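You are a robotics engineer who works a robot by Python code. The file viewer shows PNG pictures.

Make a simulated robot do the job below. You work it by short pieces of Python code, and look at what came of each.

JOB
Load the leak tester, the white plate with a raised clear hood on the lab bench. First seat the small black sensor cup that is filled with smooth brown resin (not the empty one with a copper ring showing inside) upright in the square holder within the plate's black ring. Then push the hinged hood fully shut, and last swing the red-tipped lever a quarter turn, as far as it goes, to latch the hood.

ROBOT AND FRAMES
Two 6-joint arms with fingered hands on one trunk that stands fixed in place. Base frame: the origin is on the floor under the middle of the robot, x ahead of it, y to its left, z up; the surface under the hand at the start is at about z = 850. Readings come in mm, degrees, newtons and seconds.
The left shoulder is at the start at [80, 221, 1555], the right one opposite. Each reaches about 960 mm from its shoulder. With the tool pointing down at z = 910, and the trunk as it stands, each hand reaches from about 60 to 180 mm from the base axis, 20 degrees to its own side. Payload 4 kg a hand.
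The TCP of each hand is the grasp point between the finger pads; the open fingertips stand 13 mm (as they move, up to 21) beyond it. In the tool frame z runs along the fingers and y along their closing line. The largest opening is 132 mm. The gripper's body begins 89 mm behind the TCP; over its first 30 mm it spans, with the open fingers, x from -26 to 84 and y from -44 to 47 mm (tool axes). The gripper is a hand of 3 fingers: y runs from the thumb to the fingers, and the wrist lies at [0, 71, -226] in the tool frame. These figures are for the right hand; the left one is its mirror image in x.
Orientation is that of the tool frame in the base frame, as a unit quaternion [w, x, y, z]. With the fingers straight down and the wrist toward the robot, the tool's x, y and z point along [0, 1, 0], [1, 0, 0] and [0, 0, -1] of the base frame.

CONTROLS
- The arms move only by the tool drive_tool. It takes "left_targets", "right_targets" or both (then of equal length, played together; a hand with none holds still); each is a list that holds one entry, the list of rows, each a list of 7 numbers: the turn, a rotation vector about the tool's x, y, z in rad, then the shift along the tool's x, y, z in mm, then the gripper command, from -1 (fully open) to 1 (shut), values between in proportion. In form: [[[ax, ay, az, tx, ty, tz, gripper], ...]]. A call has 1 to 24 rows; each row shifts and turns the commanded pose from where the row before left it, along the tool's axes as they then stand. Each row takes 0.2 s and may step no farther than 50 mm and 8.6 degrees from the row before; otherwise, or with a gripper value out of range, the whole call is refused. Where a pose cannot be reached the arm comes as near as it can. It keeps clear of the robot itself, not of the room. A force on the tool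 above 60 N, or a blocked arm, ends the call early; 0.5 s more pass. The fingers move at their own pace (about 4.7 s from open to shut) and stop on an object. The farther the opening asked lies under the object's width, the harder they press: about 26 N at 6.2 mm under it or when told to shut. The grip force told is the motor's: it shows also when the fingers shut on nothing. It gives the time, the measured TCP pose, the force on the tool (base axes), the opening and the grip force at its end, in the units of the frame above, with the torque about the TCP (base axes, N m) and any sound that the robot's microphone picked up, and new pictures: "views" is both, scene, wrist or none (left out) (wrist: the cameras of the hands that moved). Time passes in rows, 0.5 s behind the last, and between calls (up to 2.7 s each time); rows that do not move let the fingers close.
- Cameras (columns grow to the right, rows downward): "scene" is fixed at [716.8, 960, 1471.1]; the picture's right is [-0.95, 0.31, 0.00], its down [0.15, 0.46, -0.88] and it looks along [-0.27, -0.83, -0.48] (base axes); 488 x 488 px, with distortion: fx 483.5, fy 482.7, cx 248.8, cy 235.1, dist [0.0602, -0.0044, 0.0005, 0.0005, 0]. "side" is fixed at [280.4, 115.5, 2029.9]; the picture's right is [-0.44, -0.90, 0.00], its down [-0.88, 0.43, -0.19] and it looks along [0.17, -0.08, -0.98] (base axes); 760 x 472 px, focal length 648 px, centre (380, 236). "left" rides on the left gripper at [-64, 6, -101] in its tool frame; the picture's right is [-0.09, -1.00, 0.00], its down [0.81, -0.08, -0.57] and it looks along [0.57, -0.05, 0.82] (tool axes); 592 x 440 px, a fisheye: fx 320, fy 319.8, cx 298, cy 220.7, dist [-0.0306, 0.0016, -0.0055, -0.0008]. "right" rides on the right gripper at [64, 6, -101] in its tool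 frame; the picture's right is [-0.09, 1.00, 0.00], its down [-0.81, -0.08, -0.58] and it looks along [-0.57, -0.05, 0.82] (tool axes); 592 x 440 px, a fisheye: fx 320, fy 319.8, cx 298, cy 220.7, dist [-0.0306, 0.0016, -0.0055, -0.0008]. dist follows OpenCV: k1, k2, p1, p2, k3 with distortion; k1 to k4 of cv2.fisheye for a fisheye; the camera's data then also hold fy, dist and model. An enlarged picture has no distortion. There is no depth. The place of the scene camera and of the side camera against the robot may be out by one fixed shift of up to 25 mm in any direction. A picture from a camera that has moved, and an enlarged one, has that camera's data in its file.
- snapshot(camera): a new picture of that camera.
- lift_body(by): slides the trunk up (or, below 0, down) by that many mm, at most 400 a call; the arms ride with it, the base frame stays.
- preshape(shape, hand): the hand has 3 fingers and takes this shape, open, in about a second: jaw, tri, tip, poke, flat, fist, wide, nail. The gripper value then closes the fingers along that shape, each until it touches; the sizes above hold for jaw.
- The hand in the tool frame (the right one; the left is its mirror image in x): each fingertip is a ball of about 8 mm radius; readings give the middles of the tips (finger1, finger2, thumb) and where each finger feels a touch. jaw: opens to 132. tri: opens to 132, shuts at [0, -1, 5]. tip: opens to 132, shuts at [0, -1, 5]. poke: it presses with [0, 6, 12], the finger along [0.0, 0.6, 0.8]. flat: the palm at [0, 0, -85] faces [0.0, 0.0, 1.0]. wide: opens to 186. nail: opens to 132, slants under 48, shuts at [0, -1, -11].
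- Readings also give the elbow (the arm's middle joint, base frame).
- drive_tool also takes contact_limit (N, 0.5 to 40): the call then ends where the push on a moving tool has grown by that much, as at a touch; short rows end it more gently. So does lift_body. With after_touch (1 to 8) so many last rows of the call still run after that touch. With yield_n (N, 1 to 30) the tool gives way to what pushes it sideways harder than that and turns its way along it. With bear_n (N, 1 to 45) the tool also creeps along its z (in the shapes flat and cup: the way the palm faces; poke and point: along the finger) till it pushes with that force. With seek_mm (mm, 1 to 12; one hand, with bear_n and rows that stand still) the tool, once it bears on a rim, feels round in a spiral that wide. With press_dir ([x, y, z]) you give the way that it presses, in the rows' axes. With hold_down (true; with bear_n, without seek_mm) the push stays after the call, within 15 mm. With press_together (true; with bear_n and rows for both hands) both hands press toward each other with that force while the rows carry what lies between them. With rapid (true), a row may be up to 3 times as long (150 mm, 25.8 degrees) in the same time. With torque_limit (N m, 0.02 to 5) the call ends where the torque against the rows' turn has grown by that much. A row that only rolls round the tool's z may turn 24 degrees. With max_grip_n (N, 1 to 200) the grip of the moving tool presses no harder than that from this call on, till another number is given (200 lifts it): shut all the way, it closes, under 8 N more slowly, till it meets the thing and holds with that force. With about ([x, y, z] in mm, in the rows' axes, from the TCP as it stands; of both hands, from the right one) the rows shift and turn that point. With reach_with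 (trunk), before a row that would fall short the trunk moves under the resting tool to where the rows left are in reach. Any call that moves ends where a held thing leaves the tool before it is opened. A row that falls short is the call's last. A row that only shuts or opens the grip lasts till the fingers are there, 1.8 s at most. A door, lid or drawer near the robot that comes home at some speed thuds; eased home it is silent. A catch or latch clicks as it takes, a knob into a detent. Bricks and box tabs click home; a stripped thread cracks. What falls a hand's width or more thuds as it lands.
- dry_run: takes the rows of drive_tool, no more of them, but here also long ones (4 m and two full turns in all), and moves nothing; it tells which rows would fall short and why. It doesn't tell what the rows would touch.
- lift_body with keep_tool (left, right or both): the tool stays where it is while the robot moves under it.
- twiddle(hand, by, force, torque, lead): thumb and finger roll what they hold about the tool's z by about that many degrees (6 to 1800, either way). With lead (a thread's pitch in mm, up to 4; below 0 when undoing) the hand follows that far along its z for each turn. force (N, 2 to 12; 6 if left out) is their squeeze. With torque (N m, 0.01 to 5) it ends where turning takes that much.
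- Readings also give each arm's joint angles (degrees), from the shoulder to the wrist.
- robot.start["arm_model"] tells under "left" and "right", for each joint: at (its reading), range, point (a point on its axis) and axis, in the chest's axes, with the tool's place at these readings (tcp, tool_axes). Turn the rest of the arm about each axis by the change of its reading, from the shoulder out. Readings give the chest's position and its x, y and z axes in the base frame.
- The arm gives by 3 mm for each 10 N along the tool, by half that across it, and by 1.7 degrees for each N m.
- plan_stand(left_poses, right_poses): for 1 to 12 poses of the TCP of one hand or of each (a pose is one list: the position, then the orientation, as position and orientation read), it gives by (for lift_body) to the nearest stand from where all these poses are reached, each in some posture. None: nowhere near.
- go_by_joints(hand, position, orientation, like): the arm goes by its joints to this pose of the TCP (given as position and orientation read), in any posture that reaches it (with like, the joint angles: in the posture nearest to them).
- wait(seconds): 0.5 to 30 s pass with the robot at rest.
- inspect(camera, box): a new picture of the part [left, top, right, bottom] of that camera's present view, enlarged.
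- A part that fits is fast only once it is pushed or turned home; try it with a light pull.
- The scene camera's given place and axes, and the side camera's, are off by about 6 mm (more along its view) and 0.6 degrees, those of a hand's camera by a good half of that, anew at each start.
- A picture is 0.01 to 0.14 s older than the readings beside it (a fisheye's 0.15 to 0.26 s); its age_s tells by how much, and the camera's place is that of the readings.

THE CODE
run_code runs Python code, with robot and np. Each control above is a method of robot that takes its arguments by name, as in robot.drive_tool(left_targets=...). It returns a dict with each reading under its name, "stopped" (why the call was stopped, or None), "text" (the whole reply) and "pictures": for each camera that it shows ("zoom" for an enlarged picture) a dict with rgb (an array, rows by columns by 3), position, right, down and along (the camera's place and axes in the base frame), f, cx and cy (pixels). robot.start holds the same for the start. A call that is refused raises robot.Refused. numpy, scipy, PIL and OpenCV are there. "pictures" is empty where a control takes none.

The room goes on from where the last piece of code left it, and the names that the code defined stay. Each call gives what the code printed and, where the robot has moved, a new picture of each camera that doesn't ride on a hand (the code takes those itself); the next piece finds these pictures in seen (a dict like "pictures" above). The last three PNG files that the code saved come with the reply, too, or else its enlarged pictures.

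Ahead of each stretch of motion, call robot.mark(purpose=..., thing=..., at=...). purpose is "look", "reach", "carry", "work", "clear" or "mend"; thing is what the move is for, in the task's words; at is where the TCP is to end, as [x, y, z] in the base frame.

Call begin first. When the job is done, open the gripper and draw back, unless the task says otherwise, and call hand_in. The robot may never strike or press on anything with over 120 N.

Request:
begin()

```text
The code runs in /workdir/runs/start0.
time_s: 0.0
left_position: [470.7, 606.3, 939.4]
left_orientation: [-0.001, 0.707, 0.707, -0.001]
left_contact_force: [0.1, 0.0, -0.1]
left_wrist_torque: [-0.01, 0.0, -0.02]
left_opening: 131.9
left_gripper_force: 0.0
left_shape: jaw
left_fingertips: [[-12.1, 73.6, 4.9], [12.1, 74.1, 4.6], [-0.6, -74.8, 4.7]]
left_joint angles: [40.1, 43.1, 0.0, 29.3, -25.1, -103.5, -39.1]
left_elbow: [298.4, 408.4, 1308.0]
right_position: [568.7, -397.1, 942.6]
right_orientation: [-0.001, 0.707, 0.707, -0.001]
right_contact_force: [0.3, 0.0, -0.1]
right_wrist_torque: [-0.04, -0.01, -0.01]
right_opening: 132.1
right_gripper_force: 0.0
right_shape: jaw
right_fingertips: [[12.3, 73.9, 4.8], [-11.7, 74.2, 4.8], [-0.2, -75.3, 3.8]]
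right_joint angles: [17.8, 37.3, 0.0, 40.4, -12.5, -115.7, -19.3]
right_elbow: [324.9, -299.8, 1279.9]
trunk travel left (down, up): [-808.0, 32.0]
chest position: [4.7, 0.4, 1555.1]
chest axes: [[1.0, 0.0, -0.0032], [0.0, 1.0, -0.0006], [0.0032, 0.0006, 1.0]]
at 0 s; pictures: scene, side
```

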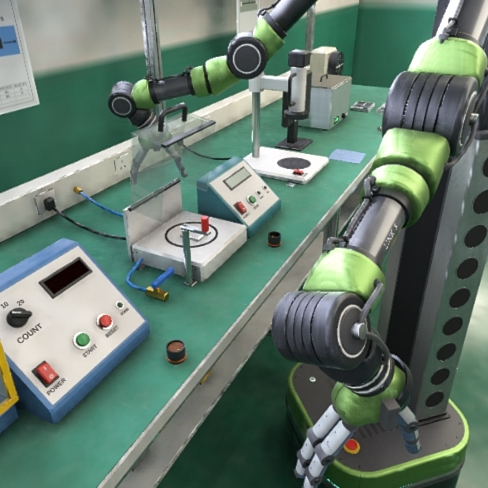

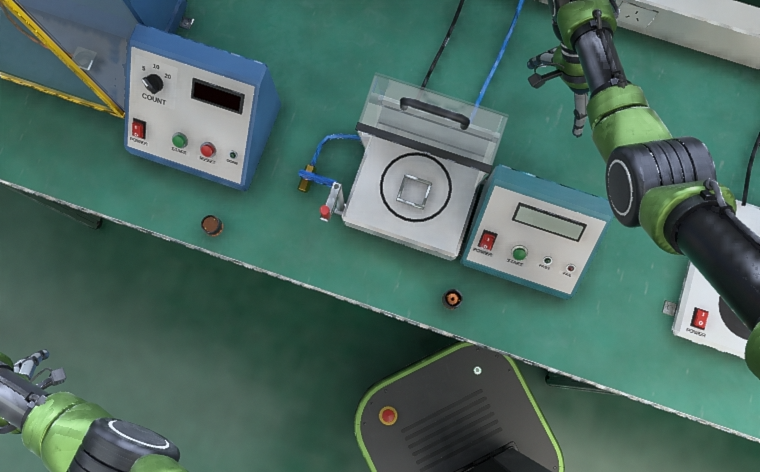

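```python
import json
from PIL import Image
print({k:(v if k not in('pictures','text') else '..') for k,v in robot.start.items()})
for k,p in robot.start['pictures'].items():
    print(k,{a:b for a,b in p.items() if a!='rgb'})
def save(p,name,scale=1):
    im=Image.fromarray(np.asarray(p['rgb']).astype(np.uint8))
    if scale!=1: im=im.resize((int(im.width*scale),int(im.height*scale)),Image.LANCZOS)
    im.save(name)
Z={}
def zoom(cam,box,name):
    r=robot.inspect(camera=cam,box=box)
    p=r['pictures']['zoom']; Z[name]=p; save(p,name+'.png'); 
    print(name,p['rgb'].shape,{a:b for a,b in p.items() if a!='rgb'})
    return p
zoom('side',[290,60,530,280],'s1');zoom('scene',[100,90,300,310],'c1');zoom('side',[180,195,240,255],'s2')
```

```text
{'stopped': None, 'text': '..', 'time_s': 0.0, 'left_position': [470.7, 606.3, 939.4], 'left_orientation': [-0.001, 0.707, 0.707, -0.001], 'left_contact_force': [0.1, 0.0, -0.1], 'left_wrist_torque': [-0.01, 0.0, -0.02], 'left_opening': 131.9, 'left_gripper_force': 0.0, 'left_shape': 'jaw', 'left_fingertips': [[-12.1, 73.6, 4.9], [12.1, 74.1, 4.6], [-0.6, -74.8, 4.7]], 'left_joint angles': [40.1, 43.1, 0.0, 29.3, -25.1, -103.5, -39.1], 'left_elbow': [298.4, 408.4, 1308.0], 'right_position': [568.7, -397.1, 942.6], 'right_orientation': [-0.001, 0.707, 0.707, -0.001], 'right_contact_force': [0.3, 0.0, -0.1], 'right_wrist_torque': [-0.04, -0.01, -0.01], 'right_opening': 132.1, 'right_gripper_force': 0.0, 'right_shape': 'jaw', 'right_fingertips': [[12.3, 73.9, 4.8], [-11.7, 74.2, 4.8], [-0.2, -75.3, 3.8]], 'right_joint angles': [17.8, 37.3, 0.0, 40.4, -12.5, -115.7, -19.3], 'right_elbow': [324.9, -299.8, 1279.9], 'trunk travel left (down, up)': [-808.0, 32.0], 'chest position': [4.7, 0.4, 1555.1], 'chest axes': [[1.0, 0.0, -0.0032], [0.0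, 1.0, -0.0006], [0.0032, 0.0006, 1.0]], 'pictures': '..', 'arm_model': {'left': {'at': [40.11, 43.05, 0.0, 29.26, -25.13, -103.54, -39.14], 'range': [[-107.0, 107.0], [-66.0, 124.0], [0.0, 0.0], [2.0, 147.0], [-164.0, 164.0], [-115.0, 115.0], [-172.0, 172.0]], 'point': [[74.8, 219.8, 104.1], [75.1, 219.9, 0.5], [134.1, 269.4, -81.5], [292.9, 402.8, -246.8], [364.0, 462.6, -316.0], [533.7, 605.4, -386.0], [489.0, 605.4, -439.9]], 'axis': [[-0.0032, -0.0006, 1.0], [0.6443, -0.7648, 0.0016], [0.0, 0.0, 0.0], [0.6443, -0.7648, 0.0016], [-0.7296, -0.614, 0.3012], [0.4858, -0.7753, -0.4036], [0.6387, -0.0003, 0.7694]], 'slides': [False, False, False, False, False, False, False], 'tcp': [464.2, 605.5, -612.0], 'tool_axes': [[-0.0001, 1.0, 0.0004], [1.0, 0.0001, 0.0053], [0.0053, 0.0004, -1.0]]}, 'right': {'at': [17.75, 37.34, 0.0, 40.4, -12.53, -115.72, -19.31], 'range': [[-107.0, 107.0], [-66.0, 124.0], [0.0, 0.0], [2.0, 147.0], [-164.0, 164.0], [-115.0, 115.0], [-172.0, 172.0]], 'point': [[74.8, -221.8, 103.9], [75.1, -221.8, 0.2], [140.4, -242.5, -89.0], [321.3, -300.2, -274.1], [415.7, -330.3, -334.2], [632.3, -399.5, -382.9], [587.6, -399.5, -436.8]], 'axis': [[0.0032, 0.0006, -1.0], [-0.3049, -0.9524, -0.0015], [0.0, 0.0, 0.0], [-0.3049, -0.9524, -0.0015], [0.9313, -0.2978, -0.2096], [-0.2544, -0.9439, 0.2107], [-0.6389, 0.0005, -0.7693]], 'slides': [False, False, False, False, False, False, False], 'tcp': [562.7, -399.4, -608.9], 'tool_axes': [[0.0001, 1.0, 0.0006], [1.0, -0.0001, 0.005], [0.005, 0.0006, -1.0]]}}}
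scene {'position': array([ 716.8,  960. , 1471.1]), 'right': array([-0.9499,  0.3127,  0.    ]), 'down': array([ 0.1506,  0.4574, -0.8764]), 'along': array([-0.274 , -0.8325, -0.4815]), 'f': 483.5, 'cx': 248.8, 'cy': 235.1, 'fy': 482.7, 'dist': array([ 0.0602, -0.0044,  0.0005,  0.0005,  0.    ]), 'model': 'radial', 'age_s': 0.086}
right {'position': array([ 574.4, -333.4, 1043.3]), 'right': array([ 0.9957, -0.0923, -0.001 ]), 'down': array([-0.0749, -0.8145,  0.5754]), 'along': array([-0.0539, -0.5728, -0.8179]), 'f': 320.0, 'cx': 298.0, 'cy': 220.7, 'fy': 319.8, 'dist': array([-0.0306,  0.0016, -0.0055, -0.0008]), 'model': 'fisheye', 'age_s': 0.221}
left {'position': array([ 475.7,  540.9, 1040.3]), 'right': array([-0.9957, -0.0927,  0.0012]), 'down': array([-0.0751,  0.8148,  0.575 ]), 'along': array([-0.0543,  0.5724, -0.8183]), 'f': 320.0, 'cx': 298.0, 'cy': 220.7, 'fy': 319.8, 'dist': array([-0.0306,  0.0016, -0.0055, -0.0008]), 'model': 'fisheye', 'age_s': 0.226}
side {'position': array([ 280.4,  115.5, 2029.9]), 'right': array([-0.4382, -0.8989,  0.    ]), 'down': array([-0.8821,  0.43  , -0.1922]), 'along': array([ 0.1728, -0.0842, -0.9814]), 'f': 648.4, 'cx': 380.0, 'cy': 236.0, 'age_s': 0.112}
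s1 (472, 760, 3) {'position': array([ 280.4,  115.5, 2029.9]), 'right': array([-0.4382, -0.8989,  0.    ]), 'down': array([-0.8821,  0.43  , -0.1922]), 'along': array([ 0.1728, -0.0842, -0.9814]), 'f': 1391.1, 'cx': 315.6, 'cy': 377.6, 'age_s': 0.112}
c1 (488, 488, 3) {'position': array([ 716.8,  960. , 1471.1]), 'right': array([-0.9499,  0.3127,  0.    ]), 'down': array([ 0.1506,  0.4574, -0.8764]), 'along': array([-0.274 , -0.8325, -0.4815]), 'f': 1075.0, 'cx': 351.5, 'cy': 321.4, 'age_s': 0.086}
s2 (472, 760, 3) {'position': array([ 280.4,  115.5, 2029.9]), 'right': array([-0.4382, -0.8989,  0.    ]), 'down': array([-0.8821,  0.43  , -0.1922]), 'along': array([ 0.1728, -0.0842, -0.9814]), 'f': 5100.8, 'cx': 1717.3, 'cy': 322.5, 'age_s': 0.112}
at 0 s; pictures: s1.png, c1.png, s2.png
```

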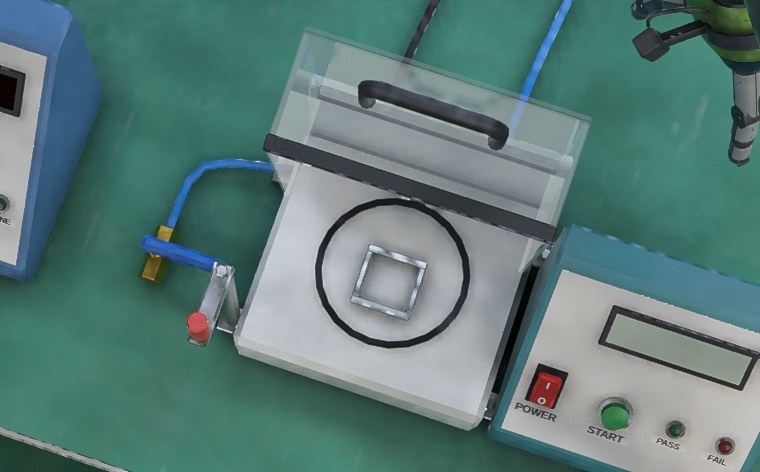

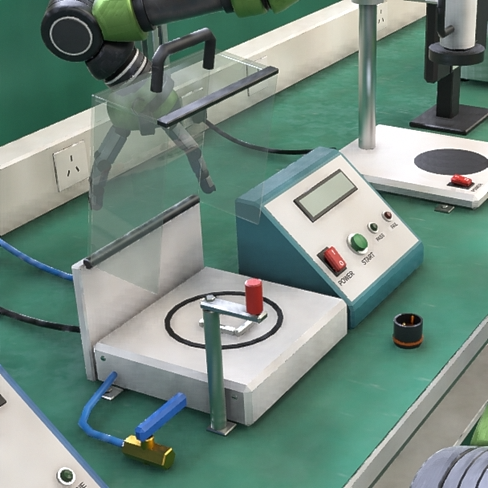

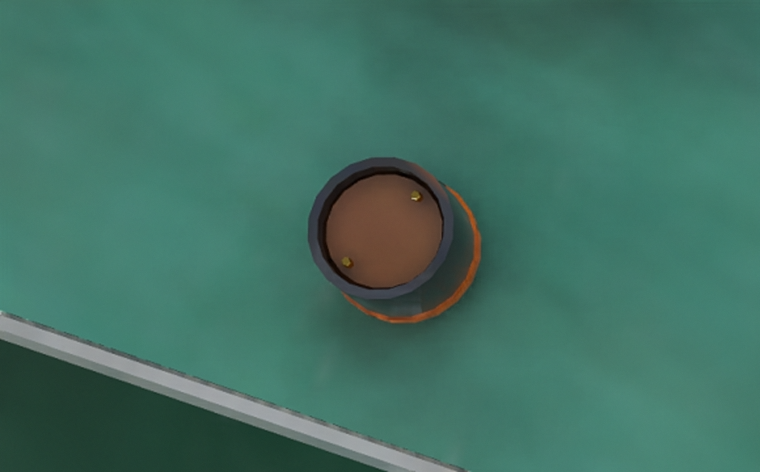

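```python
zoom('scene',[160,200,240,295],'c2');zoom('scene',[120,95,240,225],'c3');zoom('scene',[150,325,205,380],'c4')
```

```text
c2 (488, 488, 3) {'position': array([ 716.8,  960. , 1471.1]), 'right': array([-0.9499,  0.3127,  0.    ]), 'down': array([ 0.1506,  0.4574, -0.8764]), 'along': array([-0.274 , -0.8325, -0.4815]), 'f': 2481.7, 'cx': 493.8, 'cy': 180.2, 'age_s': 0.086}
c3 (488, 488, 3) {'position': array([ 716.8,  960. , 1471.1]), 'right': array([-0.9499,  0.3127,  0.    ]), 'down': array([ 0.1506,  0.4574, -0.8764]), 'along': array([-0.274 , -0.8325, -0.4815]), 'f': 1820.4, 'cx': 501.9, 'cy': 525.9, 'age_s': 0.086}
c4 (488, 488, 3) {'position': array([ 716.8,  960. , 1471.1]), 'right': array([-0.9499,  0.3127,  0.    ]), 'down': array([ 0.1506,  0.4574, -0.8764]), 'along': array([-0.274 , -0.8325, -0.4815]), 'f': 4303.6, 'cx': 875.7, 'cy': -797.0, 'age_s': 0.086}
at 0 s; pictures: c2.png, c3.png, c4.png
```

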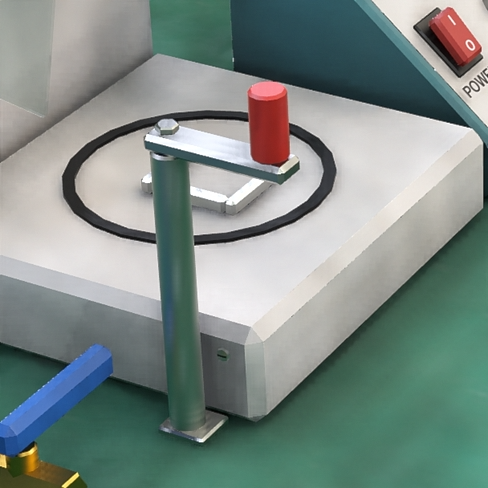

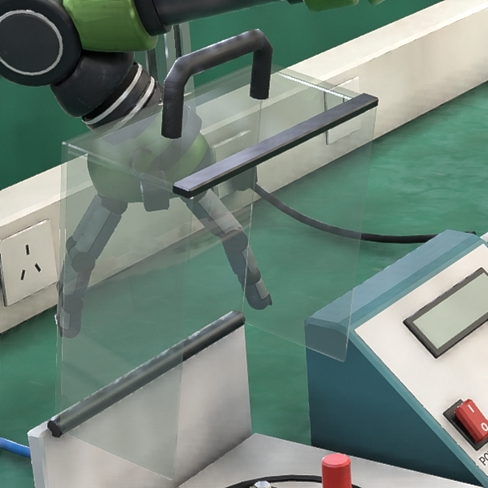

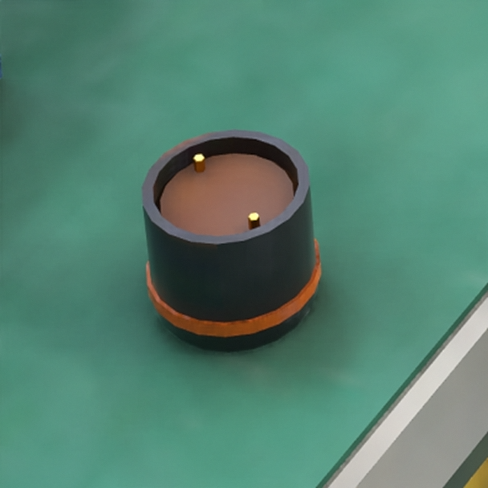

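```python
zoom('side',[370,150,460,230],'s3');zoom('side',[290,155,370,235],'s4');zoom('side',[425,270,485,330],'s5')
```

```text
s3 (472, 760, 3) {'position': array([ 280.4,  115.5, 2029.9]), 'right': array([-0.4382, -0.8989,  0.    ]), 'down': array([-0.8821,  0.43  , -0.1922]), 'along': array([ 0.1728, -0.0842, -0.9814]), 'f': 3825.6, 'cx': 173.5, 'cy': 507.4, 'age_s': 0.112}
s4 (472, 760, 3) {'position': array([ 280.4,  115.5, 2029.9]), 'right': array([-0.4382, -0.8989,  0.    ]), 'down': array([-0.8821,  0.43  , -0.1922]), 'along': array([ 0.1728, -0.0842, -0.9814]), 'f': 3825.6, 'cx': 675.0, 'cy': 477.9, 'age_s': 0.112}
s5 (472, 760, 3) {'position': array([ 280.4,  115.5, 2029.9]), 'right': array([-0.4382, -0.8989,  0.    ]), 'down': array([-0.8821,  0.43  , -0.1922]), 'along': array([ 0.1728, -0.0842, -0.9814]), 'f': 5100.8, 'cx': -210.0, 'cy': -267.5, 'age_s': 0.112}
at 0 s; pictures: s3.png, s4.png, s5.png
```

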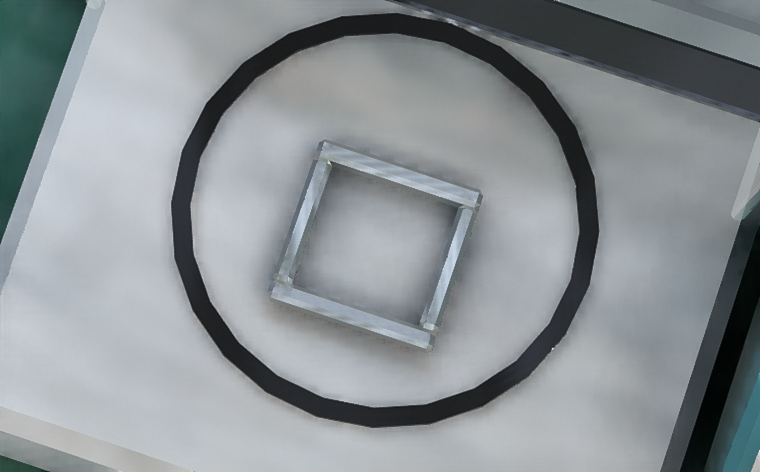

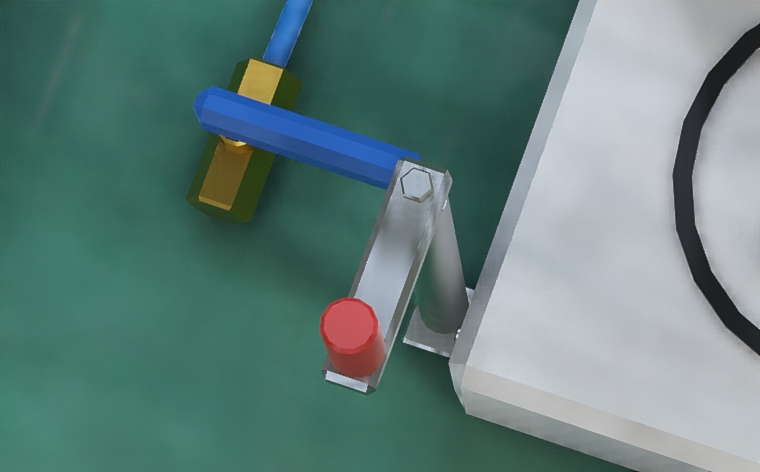

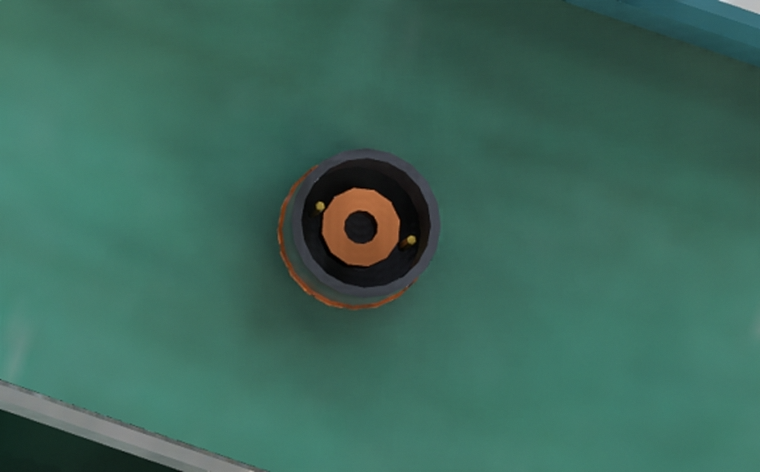

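```python
for h in ['left','right']:
    r=robot.snapshot(camera=h); p=r['pictures'][h]; Z[h+'0']=p; save(p,h+'0.png',1.5)
```

```text
at 0 s; pictures: left0.png, right0.png
```

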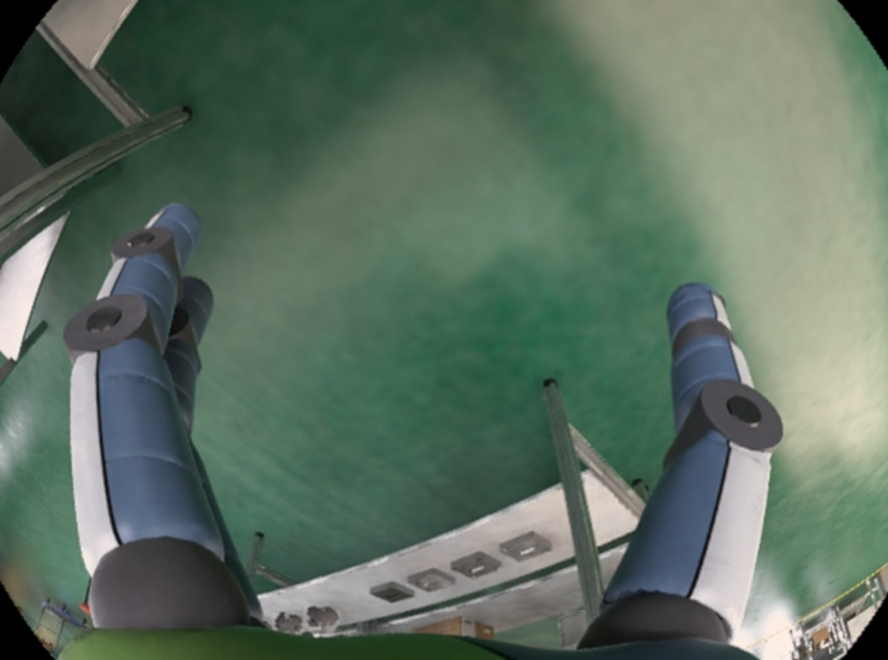

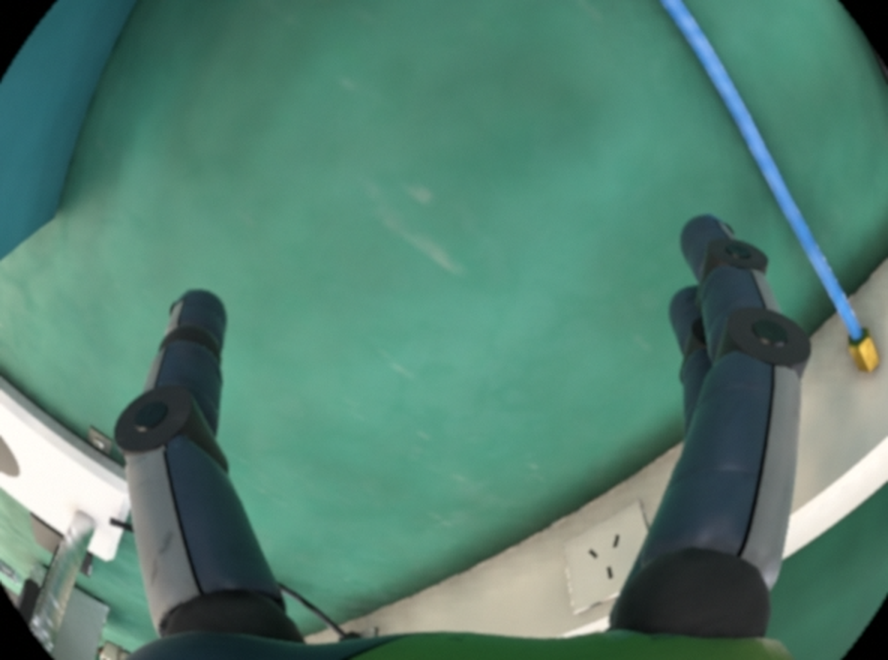

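```python
import cv2
from scipy.spatial.transform import Rotation as Rot
Z['scene0']=robot.start['pictures']['scene'];Z['side0']=robot.start['pictures']['side']
def ray(p,uv):
    if isinstance(p,str): p=Z[p]
    K=np.array([[p['f'],0,p['cx']],[0,p.get('fy',p['f']),p['cy']],[0,0,1.]])
    pt=np.array([[uv]],float)
    if p.get('model')=='fisheye': x,y=cv2.fisheye.undistortPoints(pt,K,np.array(p['dist'],float))[0,0]
    elif p.get('model')=='radial': x,y=cv2.undistortPoints(pt,K,np.array(p['dist'],float))[0,0]
    else: x,y=(uv[0]-p['cx'])/p['f'],(uv[1]-p['cy'])/p['f']
    d=x*np.array(p['right'])+y*np.array(p['down'])+np.array(p['along'])
    return np.array(p['position'],float),d/np.linalg.norm(d)
def proj(p,X):
    if isinstance(p,str): p=Z[p]
    X=np.atleast_2d(np.array(X,float))-np.array(p['position'])
    c=np.stack([X@np.array(p['right']),X@np.array(p['down']),X@np.array(p['along'])],1)
    K=np.array([[p['f'],0,p['cx']],[0,p.get('fy',p['f']),p['cy']],[0,0,1.]])
    if p.get('model')=='fisheye': return cv2.fisheye.projectPoints(c[None],np.zeros(3),np.zeros(3),K,np.array(p['dist'],float))[0][0]
    return cv2.projectPoints(c,np.zeros(3),np.zeros(3),K,np.array(p.get('dist',np.zeros(5)),float))[0][:,0]
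def tri(*obs):
    A=np.zeros((3,3));b=np.zeros(3);rs=[ray(*o) for o in obs]
    for o,d in rs:
        M=np.eye(3)-np.outer(d,d);A+=M;b+=M@o
    X=np.linalg.solve(A,b)
    return X.round(1),[round(float(np.linalg.norm(np.cross(X-o,d))),1) for o,d in rs]
def onz(p,uv,z):
    o,d=ray(p,uv);return (o+d*(z-o[2])/d[2]).round(1)
np.set_printoptions(suppress=True,precision=3)
print('cup top',tri(('s2',(381,228)),('c4',(227,186))))
print('pinA',tri(('s2',(416,196)),('c4',(199,158))))
print('pinB',tri(('s2',(347,262)),('c4',(254,217))))
print('red top',tri(('s4',(349,324)),('c2',(267.5,91))))
print('bolt',tri(('s4',(416,184)),('c2',(167,124))))
print('cup2 top',tri(('s5',(366,223)),('c1',(407,319))))
print('holder corner FL',tri(('s3',(273,295)),('c2',(232,207))))
print('holder corner BL',tri(('s3',(323,143)),('c2',(142,180))))
print('plate FL',tri(('s4',(466,366)),('c2',(251,326))))
print('plate FR',tri(('s1',(478,414)),('c2',(470,130))))
print('strip L',tri(('s1',(265,148)),('c3',(187,192))))
print('strip R',tri(('s1',(551,242)),('c3',(378,99))))
print('hood top L',tri(('s1',(306,28)),('c3',(63,143))))
print('hood top R',tri(('s1',(591,119)),('c3',(262,62))))
print('handle L',tri(('s1',(367,88)),('c3',(180,65))))
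print('handle R',tri(('s1',(501,131)),('c3',(258,37))))
print('hinge R',tri(('s1',(566,163)),('c3',(241,317))))
# robot's fingertips
def Rq(q): return Rot.from_quat([q[1],q[2],q[3],q[0]]).as_matrix()
for h in ['left','right']:
    R=Rq(robot.start[h+'_orientation']);P=np.array(robot.start[h+'_position'])
    T=P+np.array(robot.start[h+'_fingertips'])@R.T
    print(h,T,proj('scene0',T),proj('side0',T))
```

```text
cup top (array([635.5, 285. , 878.9]), [2.7, 2.7])
pinA (array([639.1, 274.7, 878.7]), [2.6, 2.6])
pinB (array([631.8, 295.2, 878.4]), [2.6, 2.6])
red top (array([ 529.7,   91.1, 1027. ]), [3.8, 3.8])
bolt (array([ 564.6,   56.6, 1000.9]), [3.5, 3.5])
cup2 top (array([321.4, -48.9, 880.4]), [3.5, 3.5])
holder corner FL (array([521. , -35.7, 904.5]), [3.4, 3.4])
holder corner BL (array([556.4, -70.2, 907. ]), [3.5, 3.5])
plate FL (array([535. ,  61.4, 899.8]), [3.3, 3.3])
plate FR (array([389.4, -86.8, 898. ]), [4.4, 4.4])
strip L (array([ 584.6,    3.8, 1156.5]), [3.2, 3.2])
strip R (array([ 442.9, -134.5, 1158.5]), [4.8, 4.8])
hood top L (array([ 642.3,  -54.6, 1172.4]), [3.2, 3.2])
hood top R (array([ 502.9, -193.2, 1172.2]), [4.3, 4.3])
handle L (array([ 573.4,  -64. , 1207.9]), [3.9, 3.9])
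handle R (array([ 514.5, -128.3, 1203.3]), [2.1, 2.1])
hinge R (array([ 525.5, -223.6,  989. ]), [6.5, 6.5])
left [[544.286 594.2   934.292]
 [544.787 618.4   934.59 ]
 [395.887 605.7   934.912]] [[288.573 457.257]
 [295.943 474.47 ]
 [397.528 433.668]] [[ 52.393 346.201]
 [ 38.499 352.387]
 [ 77.594 432.601]]
right [[ 642.586 -384.8    937.591]
 [ 642.886 -408.8    937.59 ]
 [ 493.39  -397.3    939.013]] [[127.15  180.038]
 [126.173 177.064]
 [177.776 172.232]] [[540.355  57.096]
 [551.868  51.588]
 [587.172 124.016]]
at 0 s; pictures: none, as the robot has not moved
```

```python
from PIL import ImageDraw
TIP={}
for h in ['left','right']:
    R=Rq(robot.start[h+'_orientation']);P=np.array(robot.start[h+'_position'])
    TIP[h]=P+np.array(robot.start[h+'_fingertips'])@R.T
def mark(name,pts,out=None,scale=1,rad=None):
    p=Z[name];im=Image.fromarray(np.asarray(p['rgb']).astype(np.uint8))
    im=im.resize((int(im.width*scale),int(im.height*scale)),Image.LANCZOS);d=ImageDraw.Draw(im)
    for X,(u,v) in zip(np.atleast_2d(pts),proj(p,pts)):
        r=2 if rad is None else rad*p['f']/((X-p['position'])@p['along'])*scale
        u*=scale;v*=scale
        d.ellipse([u-r,v-r,u+r,v+r],outline=(255,0,0))
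    im.save(out or name+'.png')
zoom('side',[510,30,620,145],'s6');mark('s6',TIP['right'],rad=8)
zoom('side',[0,325,130,450],'s7');mark('s7',TIP['left'],rad=8)
zoom('scene',[280,345,423,488],'c7');mark('c7',TIP['left'],rad=8)
```

```text
s6 (472, 760, 3) {'position': array([ 280.4,  115.5, 2029.9]), 'right': array([-0.438, -0.899,  0.   ]), 'down': array([-0.882,  0.43 , -0.192]), 'along': array([ 0.173, -0.084, -0.981]), 'f': 2661.3, 'cx': -379.3, 'cy': 845.5, 'age_s': 0.112}
s7 (472, 760, 3) {'position': array([ 280.4,  115.5, 2029.9]), 'right': array([-0.438, -0.899,  0.   ]), 'down': array([-0.882,  0.43 , -0.192]), 'along': array([ 0.173, -0.084, -0.981]), 'f': 2448.4, 'cx': 1434.9, 'cy': -336.1, 'age_s': 0.112}
c7 (488, 488, 3) {'position': array([ 716.8,  960. , 1471.1]), 'right': array([-0.95 ,  0.313,  0.   ]), 'down': array([ 0.151,  0.457, -0.876]), 'along': array([-0.274, -0.833, -0.481]), 'f': 1666.0, 'cx': -105.7, 'cy': -372.8, 'age_s': 0.086}
at 0 s; pictures: s6.png, s7.png, c7.png
```

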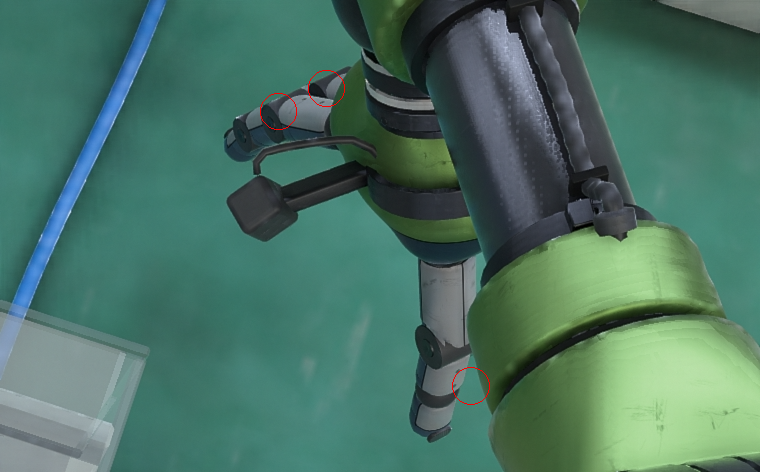

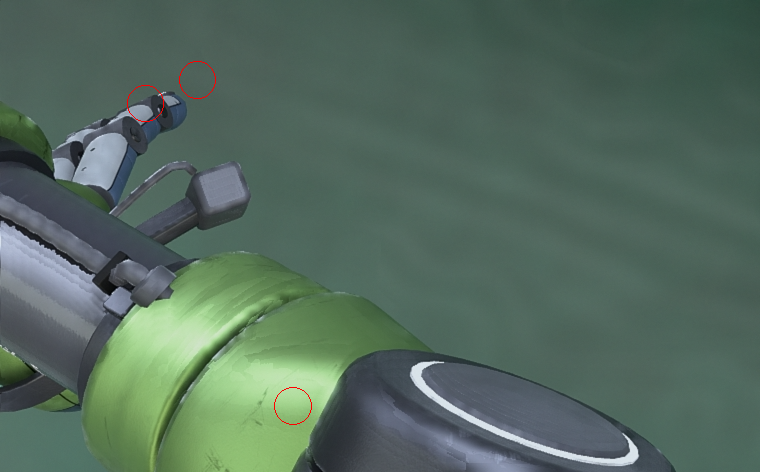

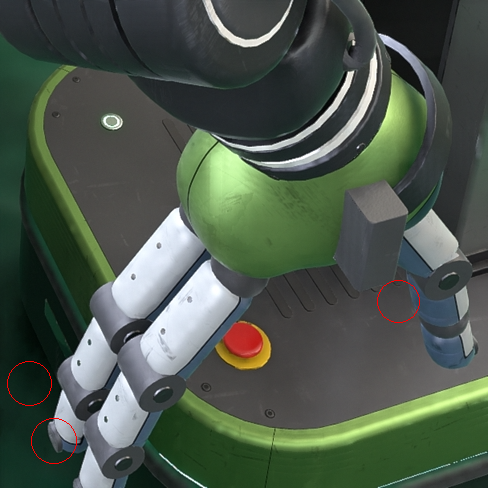

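```python
zoom('scene',[120,130,200,210],'c8');mark('c8',TIP['right'],rad=8,scale=1.6)
zoom('scene',[115,170,195,265],'c9');save(Z['c9'],'c9.png',1.6)
zoom('side',[350,65,520,180],'s8');save(Z['s8'],'s8.png',1.5)
```

```text
c8 (488, 488, 3) {'position': array([ 716.8,  960. , 1471.1]), 'right': array([-0.95 ,  0.313,  0.   ]), 'down': array([ 0.151,  0.457, -0.876]), 'along': array([-0.274, -0.833, -0.481]), 'f': 2955.3, 'cx': 784.8, 'cy': 641.3, 'age_s': 0.086}
c9 (488, 488, 3) {'position': array([ 716.8,  960. , 1471.1]), 'right': array([-0.95 ,  0.313,  0.   ]), 'down': array([ 0.151,  0.457, -0.876]), 'along': array([-0.274, -0.833, -0.481]), 'f': 2483.8, 'cx': 724.3, 'cy': 334.3, 'age_s': 0.086}
s8 (472, 760, 3) {'position': array([ 280.4,  115.5, 2029.9]), 'right': array([-0.438, -0.899,  0.   ]), 'down': array([-0.882,  0.43 , -0.192]), 'along': array([ 0.173, -0.084, -0.981]), 'f': 2661.3, 'cx': 154.3, 'cy': 701.8, 'age_s': 0.112}
at 0 s; pictures: c8.png, c9.png, s8.png
```

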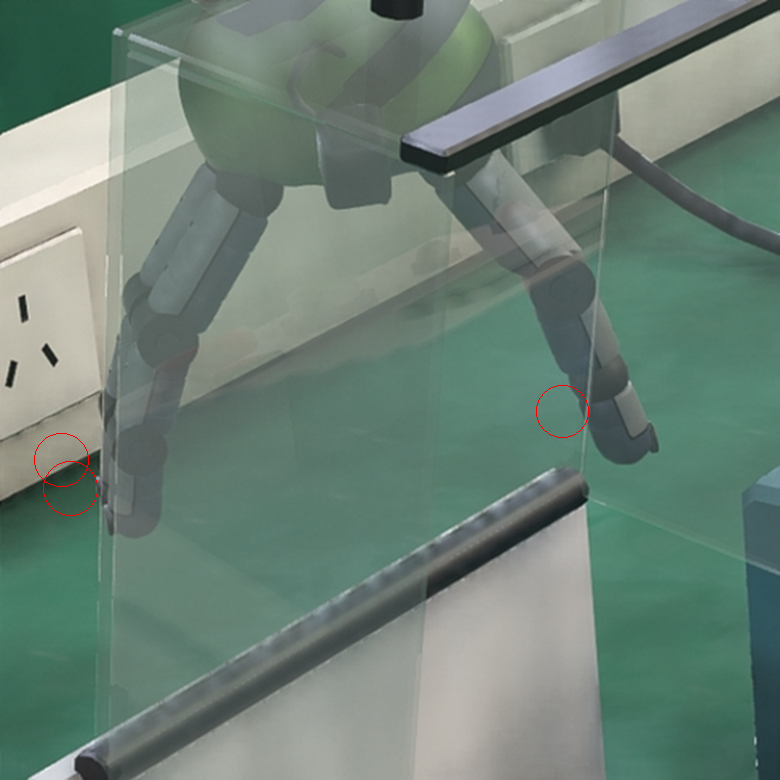

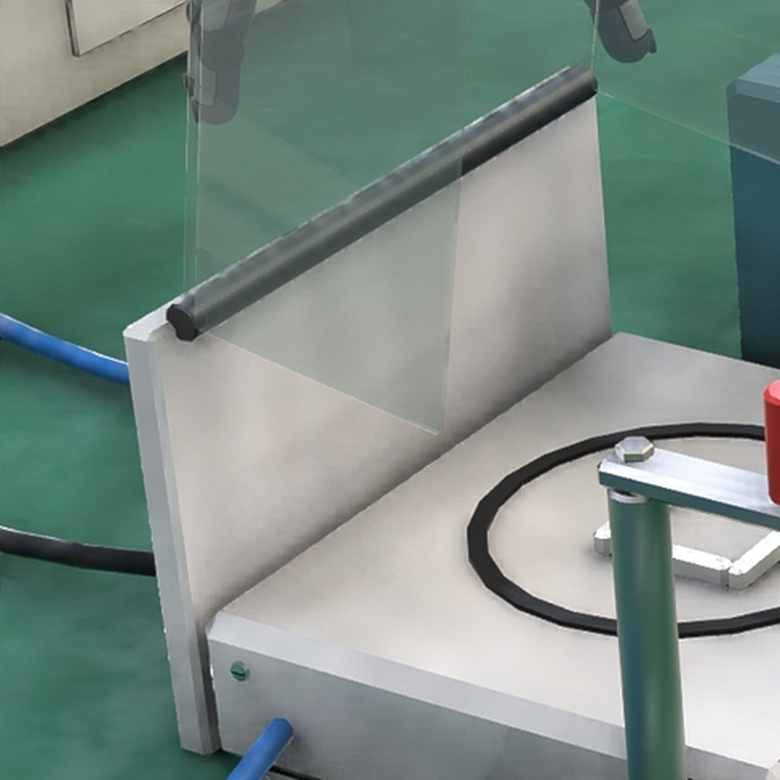

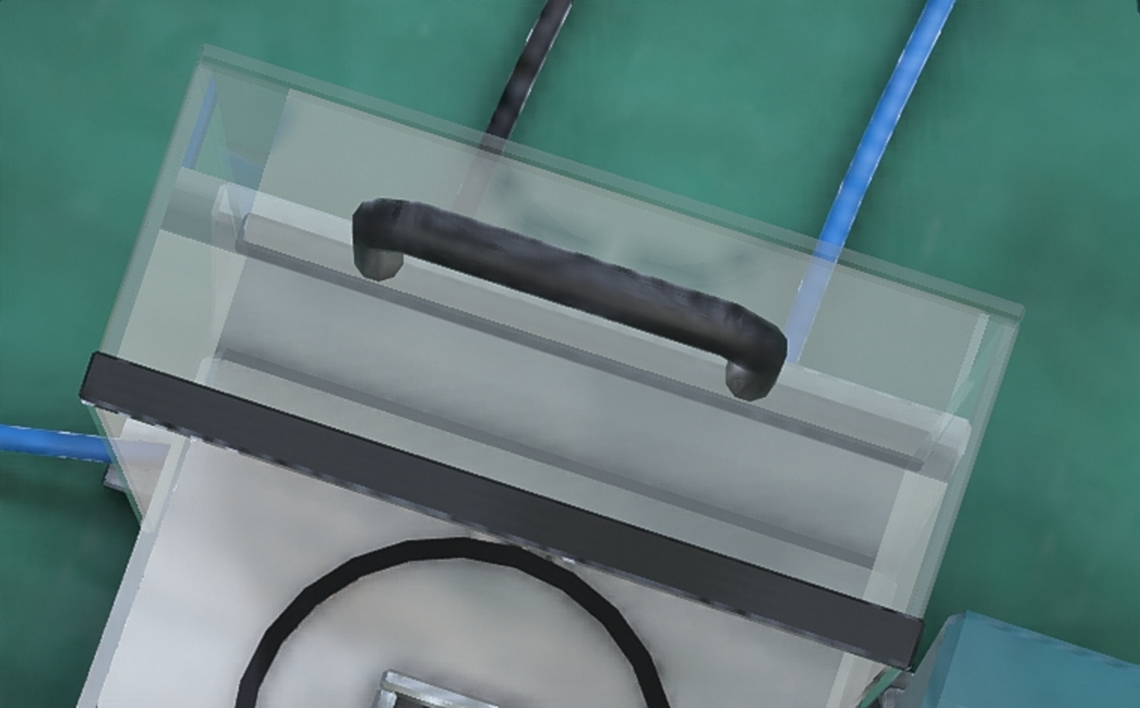

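```python
from scipy.optimize import least_squares
def camof(n): return 'side' if n[0]=='s' and not n.startswith('scene') else 'scene'
def corr(p,c):
    q=dict(p);R=Rot.from_rotvec(np.radians(c[3:6])).as_matrix()
    q['position']=np.array(p['position'])+c[:3]
    for k in('right','down','along'):q[k]=R@np.array(p[k])
    return q
known=[('s6',(241,144),TIP['right'][0]),('s6',(429,419),TIP['right'][2]),('s7',(169,111),TIP['left'][0]),
('c7',(75,429),TIP['left'][0]),('c7',(450,346),TIP['left'][2]),('c8',(134/1.6,511/1.6),TIP['right'][0]),('c8',(624/1.6,438/1.6),TIP['right'][2])]
ties={'cup':[('s2',(381,228)),('c4',(227,186))],
'pinA':[('s2',(416,196)),('c4',(199,158))],'pinB':[('s2',(347,262)),('c4',(254,217))],
'red':[('s4',(349,324)),('c2',(267.5,91))],'bolt':[('s4',(416,184)),('c2',(167,124))],
'cup2':[('s5',(366,223)),('c1',(407,319))],
'holdFL':[('s3',(277,291)),('c2',(231,203))],'holdBL':[('s3',(326,147)),('c2',(147,179))],
'plateFL':[('s4',(466,366)),('c2',(251,326))],'plateFR':[('s1',(478,414)),('c2',(470,130))],
'stripL':[('s8',(81/1.5,396/1.5)),('c8',(444/1.6,156/1.6))],'stripL2':[('s8',(95/1.5,352/1.5)),('c8',(403/1.6,140/1.6))],
'stripR':[('s8',(911/1.5,665/1.5)),('c3',(378,99))],
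'hoodL':[('s8',(204/1.5,45/1.5)),('c8',(114/1.6,30/1.6))],
}
def fit():
    names=list(ties);X0=np.concatenate([tri(*ties[n])[0] for n in names])
    def res(x):
        C={'side':x[3:9].copy(),'scene':x[9:15].copy()};r=list(x[:3]/15)
        for k in C:
            r+=list(C[k][:3]/4.5)+list(C[k][3:]/0.4);C[k][:3]+=x[:3]
        def e(n,uv,X,s):
            p=corr(Z[n],C[camof(n)]);d=(X-p['position'])@p['along']
            return list((proj(p,X)[0]-uv)*d/p['f']/s)
        for n,uv,X in known:r+=e(n,uv,X,1.2)
        for i,nm in enumerate(names):
            for n,uv in ties[nm]:r+=e(n,uv,x[15+3*i:18+3*i],0.7)
        return np.array(r)
    s=least_squares(res,np.concatenate([np.zeros(15),X0]));x=s.x
    C={'side':x[3:9].copy(),'scene':x[9:15].copy()}
    for k in C:C[k][:3]+=x[:3]
    print(x[:15],s.fun.round(1))
    return C,{nm:x[15+3*i:18+3*i] for i,nm in enumerate(names)}
C,PT=fit()
for k,v in PT.items():print(k,v.round(1))
def cz(n): return corr(Z[n],C[camof(n)])
```

```text
[  7.91  -17.772   6.622  -2.214  -0.436   0.974  -0.048   0.054  -0.09
   2.926  -1.163  -0.378   0.166   0.203   0.288] [ 0.5 -1.2  0.4 -0.5 -0.1  0.2 -0.1  0.1 -0.2  0.7 -0.3 -0.1  0.4  0.5
  0.7 -0.4  0.2  0.6 -0.1 -0.2  0.1  0.1 -0.1 -0.4 -0.  -0.4  0.5  0.5
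 -0.3  0.   0.1 -0.1 -0.  -0.  -0.2  0.2  0.  -0.  -0.1  0.1  0.   0.
  0.4 -0.4 -0.1  0.   0.1 -0.1 -0.  -0.  -0.8  0.8  0.1 -0.  -0.2  0.2
  0.   0.   0.4 -0.3 -0.1 -0.  -0.2  0.2  0.   0.   0.5 -0.5 -0.1 -0.
 -0.1  0.1  0.   0.   0.1 -0.1 -0.   0.   0.2 -0.2 -0.  -0.  -0.2  0.1
  0.1]
cup [644.7 265.3 880.2]
pinA [648.4 255.  879.9]
pinB [641.  275.6 879.8]
red [ 539.2   70.3 1028.8]
bolt [ 574.4   35.6 1002. ]
cup2 [329.7 -70.9 882. ]
holdFL [530.6 -58.9 906.3]
holdBL [564.2 -92.4 907.2]
plateFL [544.3  40.3 900.7]
plateFR [ 398.1 -109.1  899. ]
stripL [ 594.4  -15.9 1159.1]
stripL2 [ 601.8  -23.2 1161. ]
stripR [ 452.4 -158.1 1159.6]
hoodL [ 654.1  -76.8 1173.5]
at 0 s; pictures: none, as the robot has not moved
```

```python
s3=cz('s3')
outer=[onz(s3,uv,907) for uv in [(322,140),(483,191),(432,350),(271,297)]]
inner=[onz(s3,uv,907) for uv in [(333,163),(459,206),(419,327),(293,285)]]
print(outer,inner)
for Q in(outer,inner):
    Q=np.array(Q);print(Q.mean(0),[np.linalg.norm(Q[i]-Q[i-1]).round(1) for i in range(4)],[np.degrees(np.arctan2(*(Q[i]-Q[i-1])[1::-1])).round(1) for i in range(4)])
print('ring',[onz(s3,uv,901) for uv in [(172,220),(599,220),(385,13),(385,428)]])
H=np.mean(outer,0);H[2]=0
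yaw=np.radians(-44.8)
A_=np.array([np.cos(yaw),np.sin(yaw),0]);L_=np.array([-np.sin(yaw),np.cos(yaw),0]);U_=np.array([0,0,1.])
RT=np.stack([A_,L_,U_],1)
def toT(X):return ((np.array(X)-H)@RT).round(1)
def frT(a,l,z):return H+RT@np.array([a,l,z],float)
for k,v in PT.items():print(k,toT(v))
def onplane(p,uv,P0,n):
    o,d=ray(p,uv);return o+d*((P0-o)@n)/(d@n)
print('handle L',toT(tri((cz('s8'),(377/1.5,222/1.5)),(cz('c3'),(178,68)))[0]))
print('handle R',toT(tri((cz('s8'),(762/1.5,345/1.5)),(cz('c3'),(260,40)))[0]))
print('handle L foot',toT(tri((cz('s8'),(379/1.5,258/1.5)),(cz('c3'),(171.5,133)))[0]))
print('handle R foot',toT(tri((cz('s8'),(750/1.5,378/1.5)),(cz('c3'),(259,94)))[0]))
for nm,n,uv,l in [('hingeL','c9',(181/1.6,322/1.6),100),('hingeR','c9',(586/1.6,80/1.6),-100),('hood low L','c9',(438/1.6,435/1.6),100),('hood low R','c3',(345,361),-100),('hood top L','c8',(114/1.6,30/1.6),100),('hood top R','c3',(262,62),-100),('back top L','c9',(124/1.6,331/1.6),108),('plate BL','c9',(218/1.6,612/1.6),105),('plate BR','c9',(620/1.6,333/1.6),-105),('plate FL bottom','c2',(250,420),110)]:
    print(nm,toT(onplane(cz(n),uv,frT(0,l,0),L_)))
s2=cz('s2')
print('cup dia',np.linalg.norm(onz(s2,(308,228),880)-onz(s2,(454,228),880)),np.linalg.norm(onz(s2,(381,157),880)-onz(s2,(381,299),880)))
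c4=cz('c4');d=(PT['cup']-c4['position'])@c4['along'];print(d/c4['f']*np.array([169,176]))
c2=cz('c2');d=(PT['red']-c2['position'])@c2['along'];print('red dia',d/c2['f']*40)
n=PT['red']-c2['position'];n[2]=0;n/=np.linalg.norm(n)
print('red bottom',toT(onplane(c2,(270,164),PT['red']-n*8,n)))
print('post bottom',toT(onplane(c2,(187,431),PT['bolt']-n*8,n)))
print('arm bottom',toT(onplane(c2,(168,155),PT['bolt']-n*9,n)))
n=PT['cup']-c2['position'];n[2]=0;n/=np.linalg.norm(n)
for uv in [(224,243),(229,322),(230,336),(231,351)]:print('cup side',onplane(c4,uv,PT['cup']-n*17.5,n))
```

```text
[array([567. , -92.4, 907. ]), array([ 530.9, -129.4,  907. ]), array([493.1, -92.8, 907. ]), array([529.5, -56.3, 907. ])] [array([559. , -92.1, 907. ]), array([ 529.9, -120.7,  907. ]), array([501.3, -92.5, 907. ]), array([529.9, -64. , 907. ])]
[530.125 -92.725 907.   ] [np.float64(52.1), np.float64(51.7), np.float64(52.6), np.float64(51.5)] [np.float64(-43.9), np.float64(-134.3), np.float64(135.9), np.float64(45.1)]
[530.025 -92.325 907.   ] [np.float64(40.5), np.float64(40.8), np.float64(40.2), np.float64(40.4)] [np.float64(-44.0), np.float64(-135.5), np.float64(135.4), np.float64(44.9)]
ring [array([565.9, -40.6, 901. ]), array([ 508.3, -158.4,  901. ]), array([ 596.6, -129.2,  901. ]), array([478.8, -70. , 901. ])]
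cup [-171.   334.8  880.2]
pinA [-161.1  330.1  879.9]
pinB [-180.8  339.5  879.8]
red [-108.4  122.1 1028.8]
bolt [ -59.   122.2 1002. ]
cup2 [-157.6 -125.7  882. ]
holdFL [-23.5  24.3 906.3]
holdBL [ 23.9  24.2 907.2]
plateFL [-83.7 104.4 900.7]
plateFR [ -82.2 -104.6  899. ]
stripL [  -8.5   99.8 1159.1]
stripL2 [   1.9   99.8 1161. ]
stripR [  -9.1 -101.2 1159.6]
hoodL [  76.8   98.6 1173.5]
handle L [  34.3   43.7 1207.5]
handle R [  37.2  -44.9 1203.1]
handle L foot [  42.1   44.3 1169.2]
handle R foot [  41.6  -45.3 1169.8]
hingeL [108.1 100.  990.5]
hingeR [ 107.4 -100.   990.6]
hood low L [ 21.9 100.  975.4]
hood low R [  22.3 -100.   974.8]
hood top L [  75.8  100.  1174.1]
hood top R [  75.8 -100.  1172.9]
back top L [122.1 108.  988.1]
plate BL [103.6 105.  900.5]
plate BR [ 104.5 -105.   899.3]
plate FL bottom [-84.1 110.  855.1]
cup dia 33.90117992046885 33.73262515725689
[34.299 35.719]
red dia 15.999516113632906
red bottom [-112.6  128.9  999.9]
post bottom [-63.4 128.9 854.3]
arm bottom [-63.8 129.8 992.4]
cup side [648.417 282.5   881.051]
cup side [648.844 282.447 860.134]
cup side [648.898 282.44  856.372]
cup side [648.971 282.432 852.327]
at 0 s; pictures: none, as the robot has not moved
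```

```python
from scipy.spatial.transform import Slerp
from scipy.interpolate import CubicSpline, make_interp_spline
AM=robot.start['arm_model']['left'];CH=np.array(robot.start['chest position']);CA=np.array(robot.start['chest axes']).T
def fk(q):
    R=np.eye(3);t=np.zeros(3);pts=[]
    for i in range(7):
        p=np.array(AM['point'][i]);ax=np.array(AM['axis'][i]);pts.append(CH+CA@(R@p+t))
        if np.linalg.norm(ax)<.5:continue
        Ri=Rot.from_rotvec(ax/np.linalg.norm(ax)*np.radians(q[i]-AM['at'][i])).as_matrix()
        t=R@(p-Ri@p)+t;R=R@Ri
    return CH+CA@(R@np.array(AM['tcp'])+t),CA@R@np.array(AM['tool_axes']).T,pts
def ik(P,R,q0):
    def f(x):
        p,r,_=fk(np.insert(x,2,0));return np.r_[p-P,200*Rot.from_matrix(r@R.T).as_rotvec()]
    s=least_squares(f,np.delete(np.array(q0,float),2));return np.insert(s.x,2,0),np.linalg.norm(s.fun)
def rot(ax,deg):return Rot.from_rotvec(np.array(ax,float)*np.radians(deg)).as_matrix()
def Rdown(az):
    y=np.array([np.cos(np.radians(az)),np.sin(np.radians(az)),0]);z=-U_;return np.stack([np.cross(y,z),y,z],1)
last=robot.start
def cur(h='left'):return np.array(last[h+'_position'],float),Rq(last[h+'_orientation'])
def gv(o):return float(np.clip(1-o/66.,-1,1))
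def rows_of(poses,g,P0=None,R0=None):
    if P0 is None:P0,R0=cur()
    out=[]
    for i,(P,R) in enumerate(poses):
        gi=g[i] if np.ndim(g) else g
        out.append([float(v) for v in np.r_[Rot.from_matrix(R0.T@R).as_rotvec(),R0.T@(P-P0),gi]]);P0,R0=P,R
    return out
def ease(n):
    t=np.arange(1,n+1)/n;return t*t*(3-2*t)
def bez(ctrl,R0,R1,n,rs=(0,1)):
    ctrl=np.array(ctrl,float);from math import comb
    t=np.linspace(0,1,400);k=len(ctrl)-1
    B=sum(comb(k,i)*((1-t)**(k-i)*t**i)[:,None]*ctrl[i] for i in range(k+1))
    s=np.r_[0,np.cumsum(np.linalg.norm(np.diff(B,axis=0),axis=1))];s/=s[-1]
    sl=Slerp([0,1],Rot.from_matrix([R0,R1]))
    return [(np.array([np.interp(e,s,B[:,j]) for j in range(3)]),sl(np.clip((e-rs[0])/(rs[1]-rs[0]),0,1)).as_matrix()) for e in ease(n)]
def check(poses,q=None,step=3):
    q=np.array(last['left_joint angles']) if q is None else q
    for i,(P,R) in enumerate(poses):
        q,e=ik(P,R,q)
        if i%step==0 or i==len(poses)-1:
            pts=fk(q)[2];print(i,toT(P),q.round(0),round(e,1),'wrist',toT(pts[5]),'elbow',pts[3].round(0))
    return q
Rg=rot(L_,-21)@Rdown(np.degrees(yaw)+90);print(RT.T@Rg)
cupc=PT['cup'].copy();cupc[2]=872
Pg=cupc-Rg@np.array([0,1,7.])
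Ppre=Pg-Rg[:,2]*55
P0,R0=cur()
path1=bez([P0,(P0+Ppre)/2+[0,0,30],Ppre-Rg[:,2]*45,Ppre],R0,Rg,16,(0,.95))
q=check(path1)
off=Pg-cupc
Ph=frT(0,0,922+17)+off
path2=bez([Pg,Pg+[0,0,90],frT(-185,250,960),frT(-200,40,960),frT(-200,-30,955),frT(-80,0,955),Ph],Rg,Rg,22)
q=check(path2,q,2)
r=robot.dry_run(left_targets=[rows_of(path1,gv(62))]);print(r['text'])
r=robot.dry_run(left_targets=[rows_of([(Pg,Rg)]+path2,gv(62))]);print(r['text'])
```

```text
[[-0.934 -0.     0.358]
 [-0.     1.    -0.   ]
 [-0.358 -0.    -0.934]]
0 [-530.8  452.8  940. ] [  40.   46.    0.   24.  -24. -102.  -37.] 0.0 wrist [-481.6  503.9 1165.5] elbow [ 307.  408. 1320.]
3 [-480.4  434.8  946.9] [  37.   42.    0.   33.  -17. -110.  -31.] 0.0 wrist [-449.9  495.6 1173.3] elbow [ 303.  386. 1301.]
6 [-393.3  403.3  956. ] [  31.   38.    0.   42.   -1. -118.  -15.] 0.0 wrist [-397.3  475.3 1181.2] elbow [ 301.  354. 1281.]
9 [-296.7  368.1  959.8] [  25.   34.    0.   48.   19. -118.    5.] 0.0 wrist [-340.4  443.9 1179.4] elbow [ 299.  322. 1266.]
12 [-219.   340.7  949.6] [  19.   33.    0.   47.   32. -110.   19.] 0.0 wrist [-294.1  412.8 1161.9] elbow [ 301.  298. 1260.]
15 [-193.2  333.8  929.9] [  17.   35.    0.   39.   34. -103.   19.] 0.0 wrist [-274.   404.5 1140.5] elbow [ 317.  293. 1271.]
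0 [-173.5  333.8  881.6] [ 15.  45.   0.  12.  34. -85.  11.] 12.4 wrist [-260.3  388.7 1099.8] elbow [ 362.  297. 1317.]
2 [-174.  330.  904.] [ 15.  47.   0.  12.  34. -89.  12.] 0.8 wrist [-255.2  399.7 1115. ] elbow [ 368.  299. 1325.]
4 [-176.9  303.   933.6] [ 14.  65.   0. -25.  36. -74.   2.] 0.0 wrist [-257.7  373.7 1144.3] elbow [ 424.  307. 1430.]
6 [-181.2  250.8  949.4] [ 11.  72.   0. -43.  41. -64.  -4.] 0.0 wrist [-262.1  321.5 1160. ] elbow [ 441.  294. 1478.]
8 [-183.9  187.1  955.8] [  7.  76.   0. -57.  48. -55. -11.] 0.0 wrist [-264.8  257.8 1166.4] elbow [ 450.  267. 1502.]
10 [-181.5  118.5  957.7] [  1.  78.   0. -67.  59. -49. -18.] 0.0 wrist [-262.3  189.2 1168.3] elbow [ 454.  226. 1512.]
12 [-166.1   51.8  956.9] [ -8.  78.   0. -73.  72. -46. -24.] 0.0 wrist [-246.9  122.5 1167.5] elbow [ 450.  167. 1512.]
14 [-122.9    6.6  954.3] [-18.  77.   0. -70.  79. -45. -21.] 0.0 wrist [-203.8   77.3 1164.9] elbow [ 436.  107. 1509.]
16 [-69.2  -2.7 951.2] [-22.  76.   0. -62.  76. -46. -10.] 0.0 wrist [-150.1   68.  1161.8] elbow [ 426.   80. 1502.]
18 [-28.2  -1.6 948.2] [-24.  74.   0. -53.  71. -48.  -1.] 0.0 wrist [-109.1   69.1 1158.8] elbow [ 419.   70. 1491.]
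20 [ -5.6  -1.  945.9] [-25.  73.   0. -47.  69. -49.   4.] 0.0 wrist [ -86.4   69.7 1156.5] elbow [ 415.   65. 1482.]
21 [ -2.5  -1.  945.5] [-25.  73.   0. -47.  68. -49.   5.] 0.0 wrist [ -83.4   69.7 1156.2] elbow [ 415.   64. 1480.]
left hand would fall short: row 6, 7, 8, 9, 10, 11, 12 (row 6: joint 5 at its end (1 is at the shoulder); short by 22.0 mm and 3.0 degrees; another posture of the arm reaches the last pose; with reach_with the robot looks for a place from which the rows are in reach)
left fingertips at the last pose, as now bent (base frame): [[688.0, 323.0, 932.0], [672.0, 339.0, 923.0], [574.0, 225.0, 928.0]]
left hand would fall short: row 1, 2, 3 (row 1: the arm is stretched; short by 133.0 mm and 17.0 degrees; another posture of the arm reaches the last pose; with reach_with the robot looks for a place from which the rows are in reach)
left fingertips at the last pose, as now bent (base frame): [[587.0, -49.0, 947.0], [571.0, -33.0, 938.0], [474.0, -147.0, 943.0]]
at 0 s; pictures: scene, side
```

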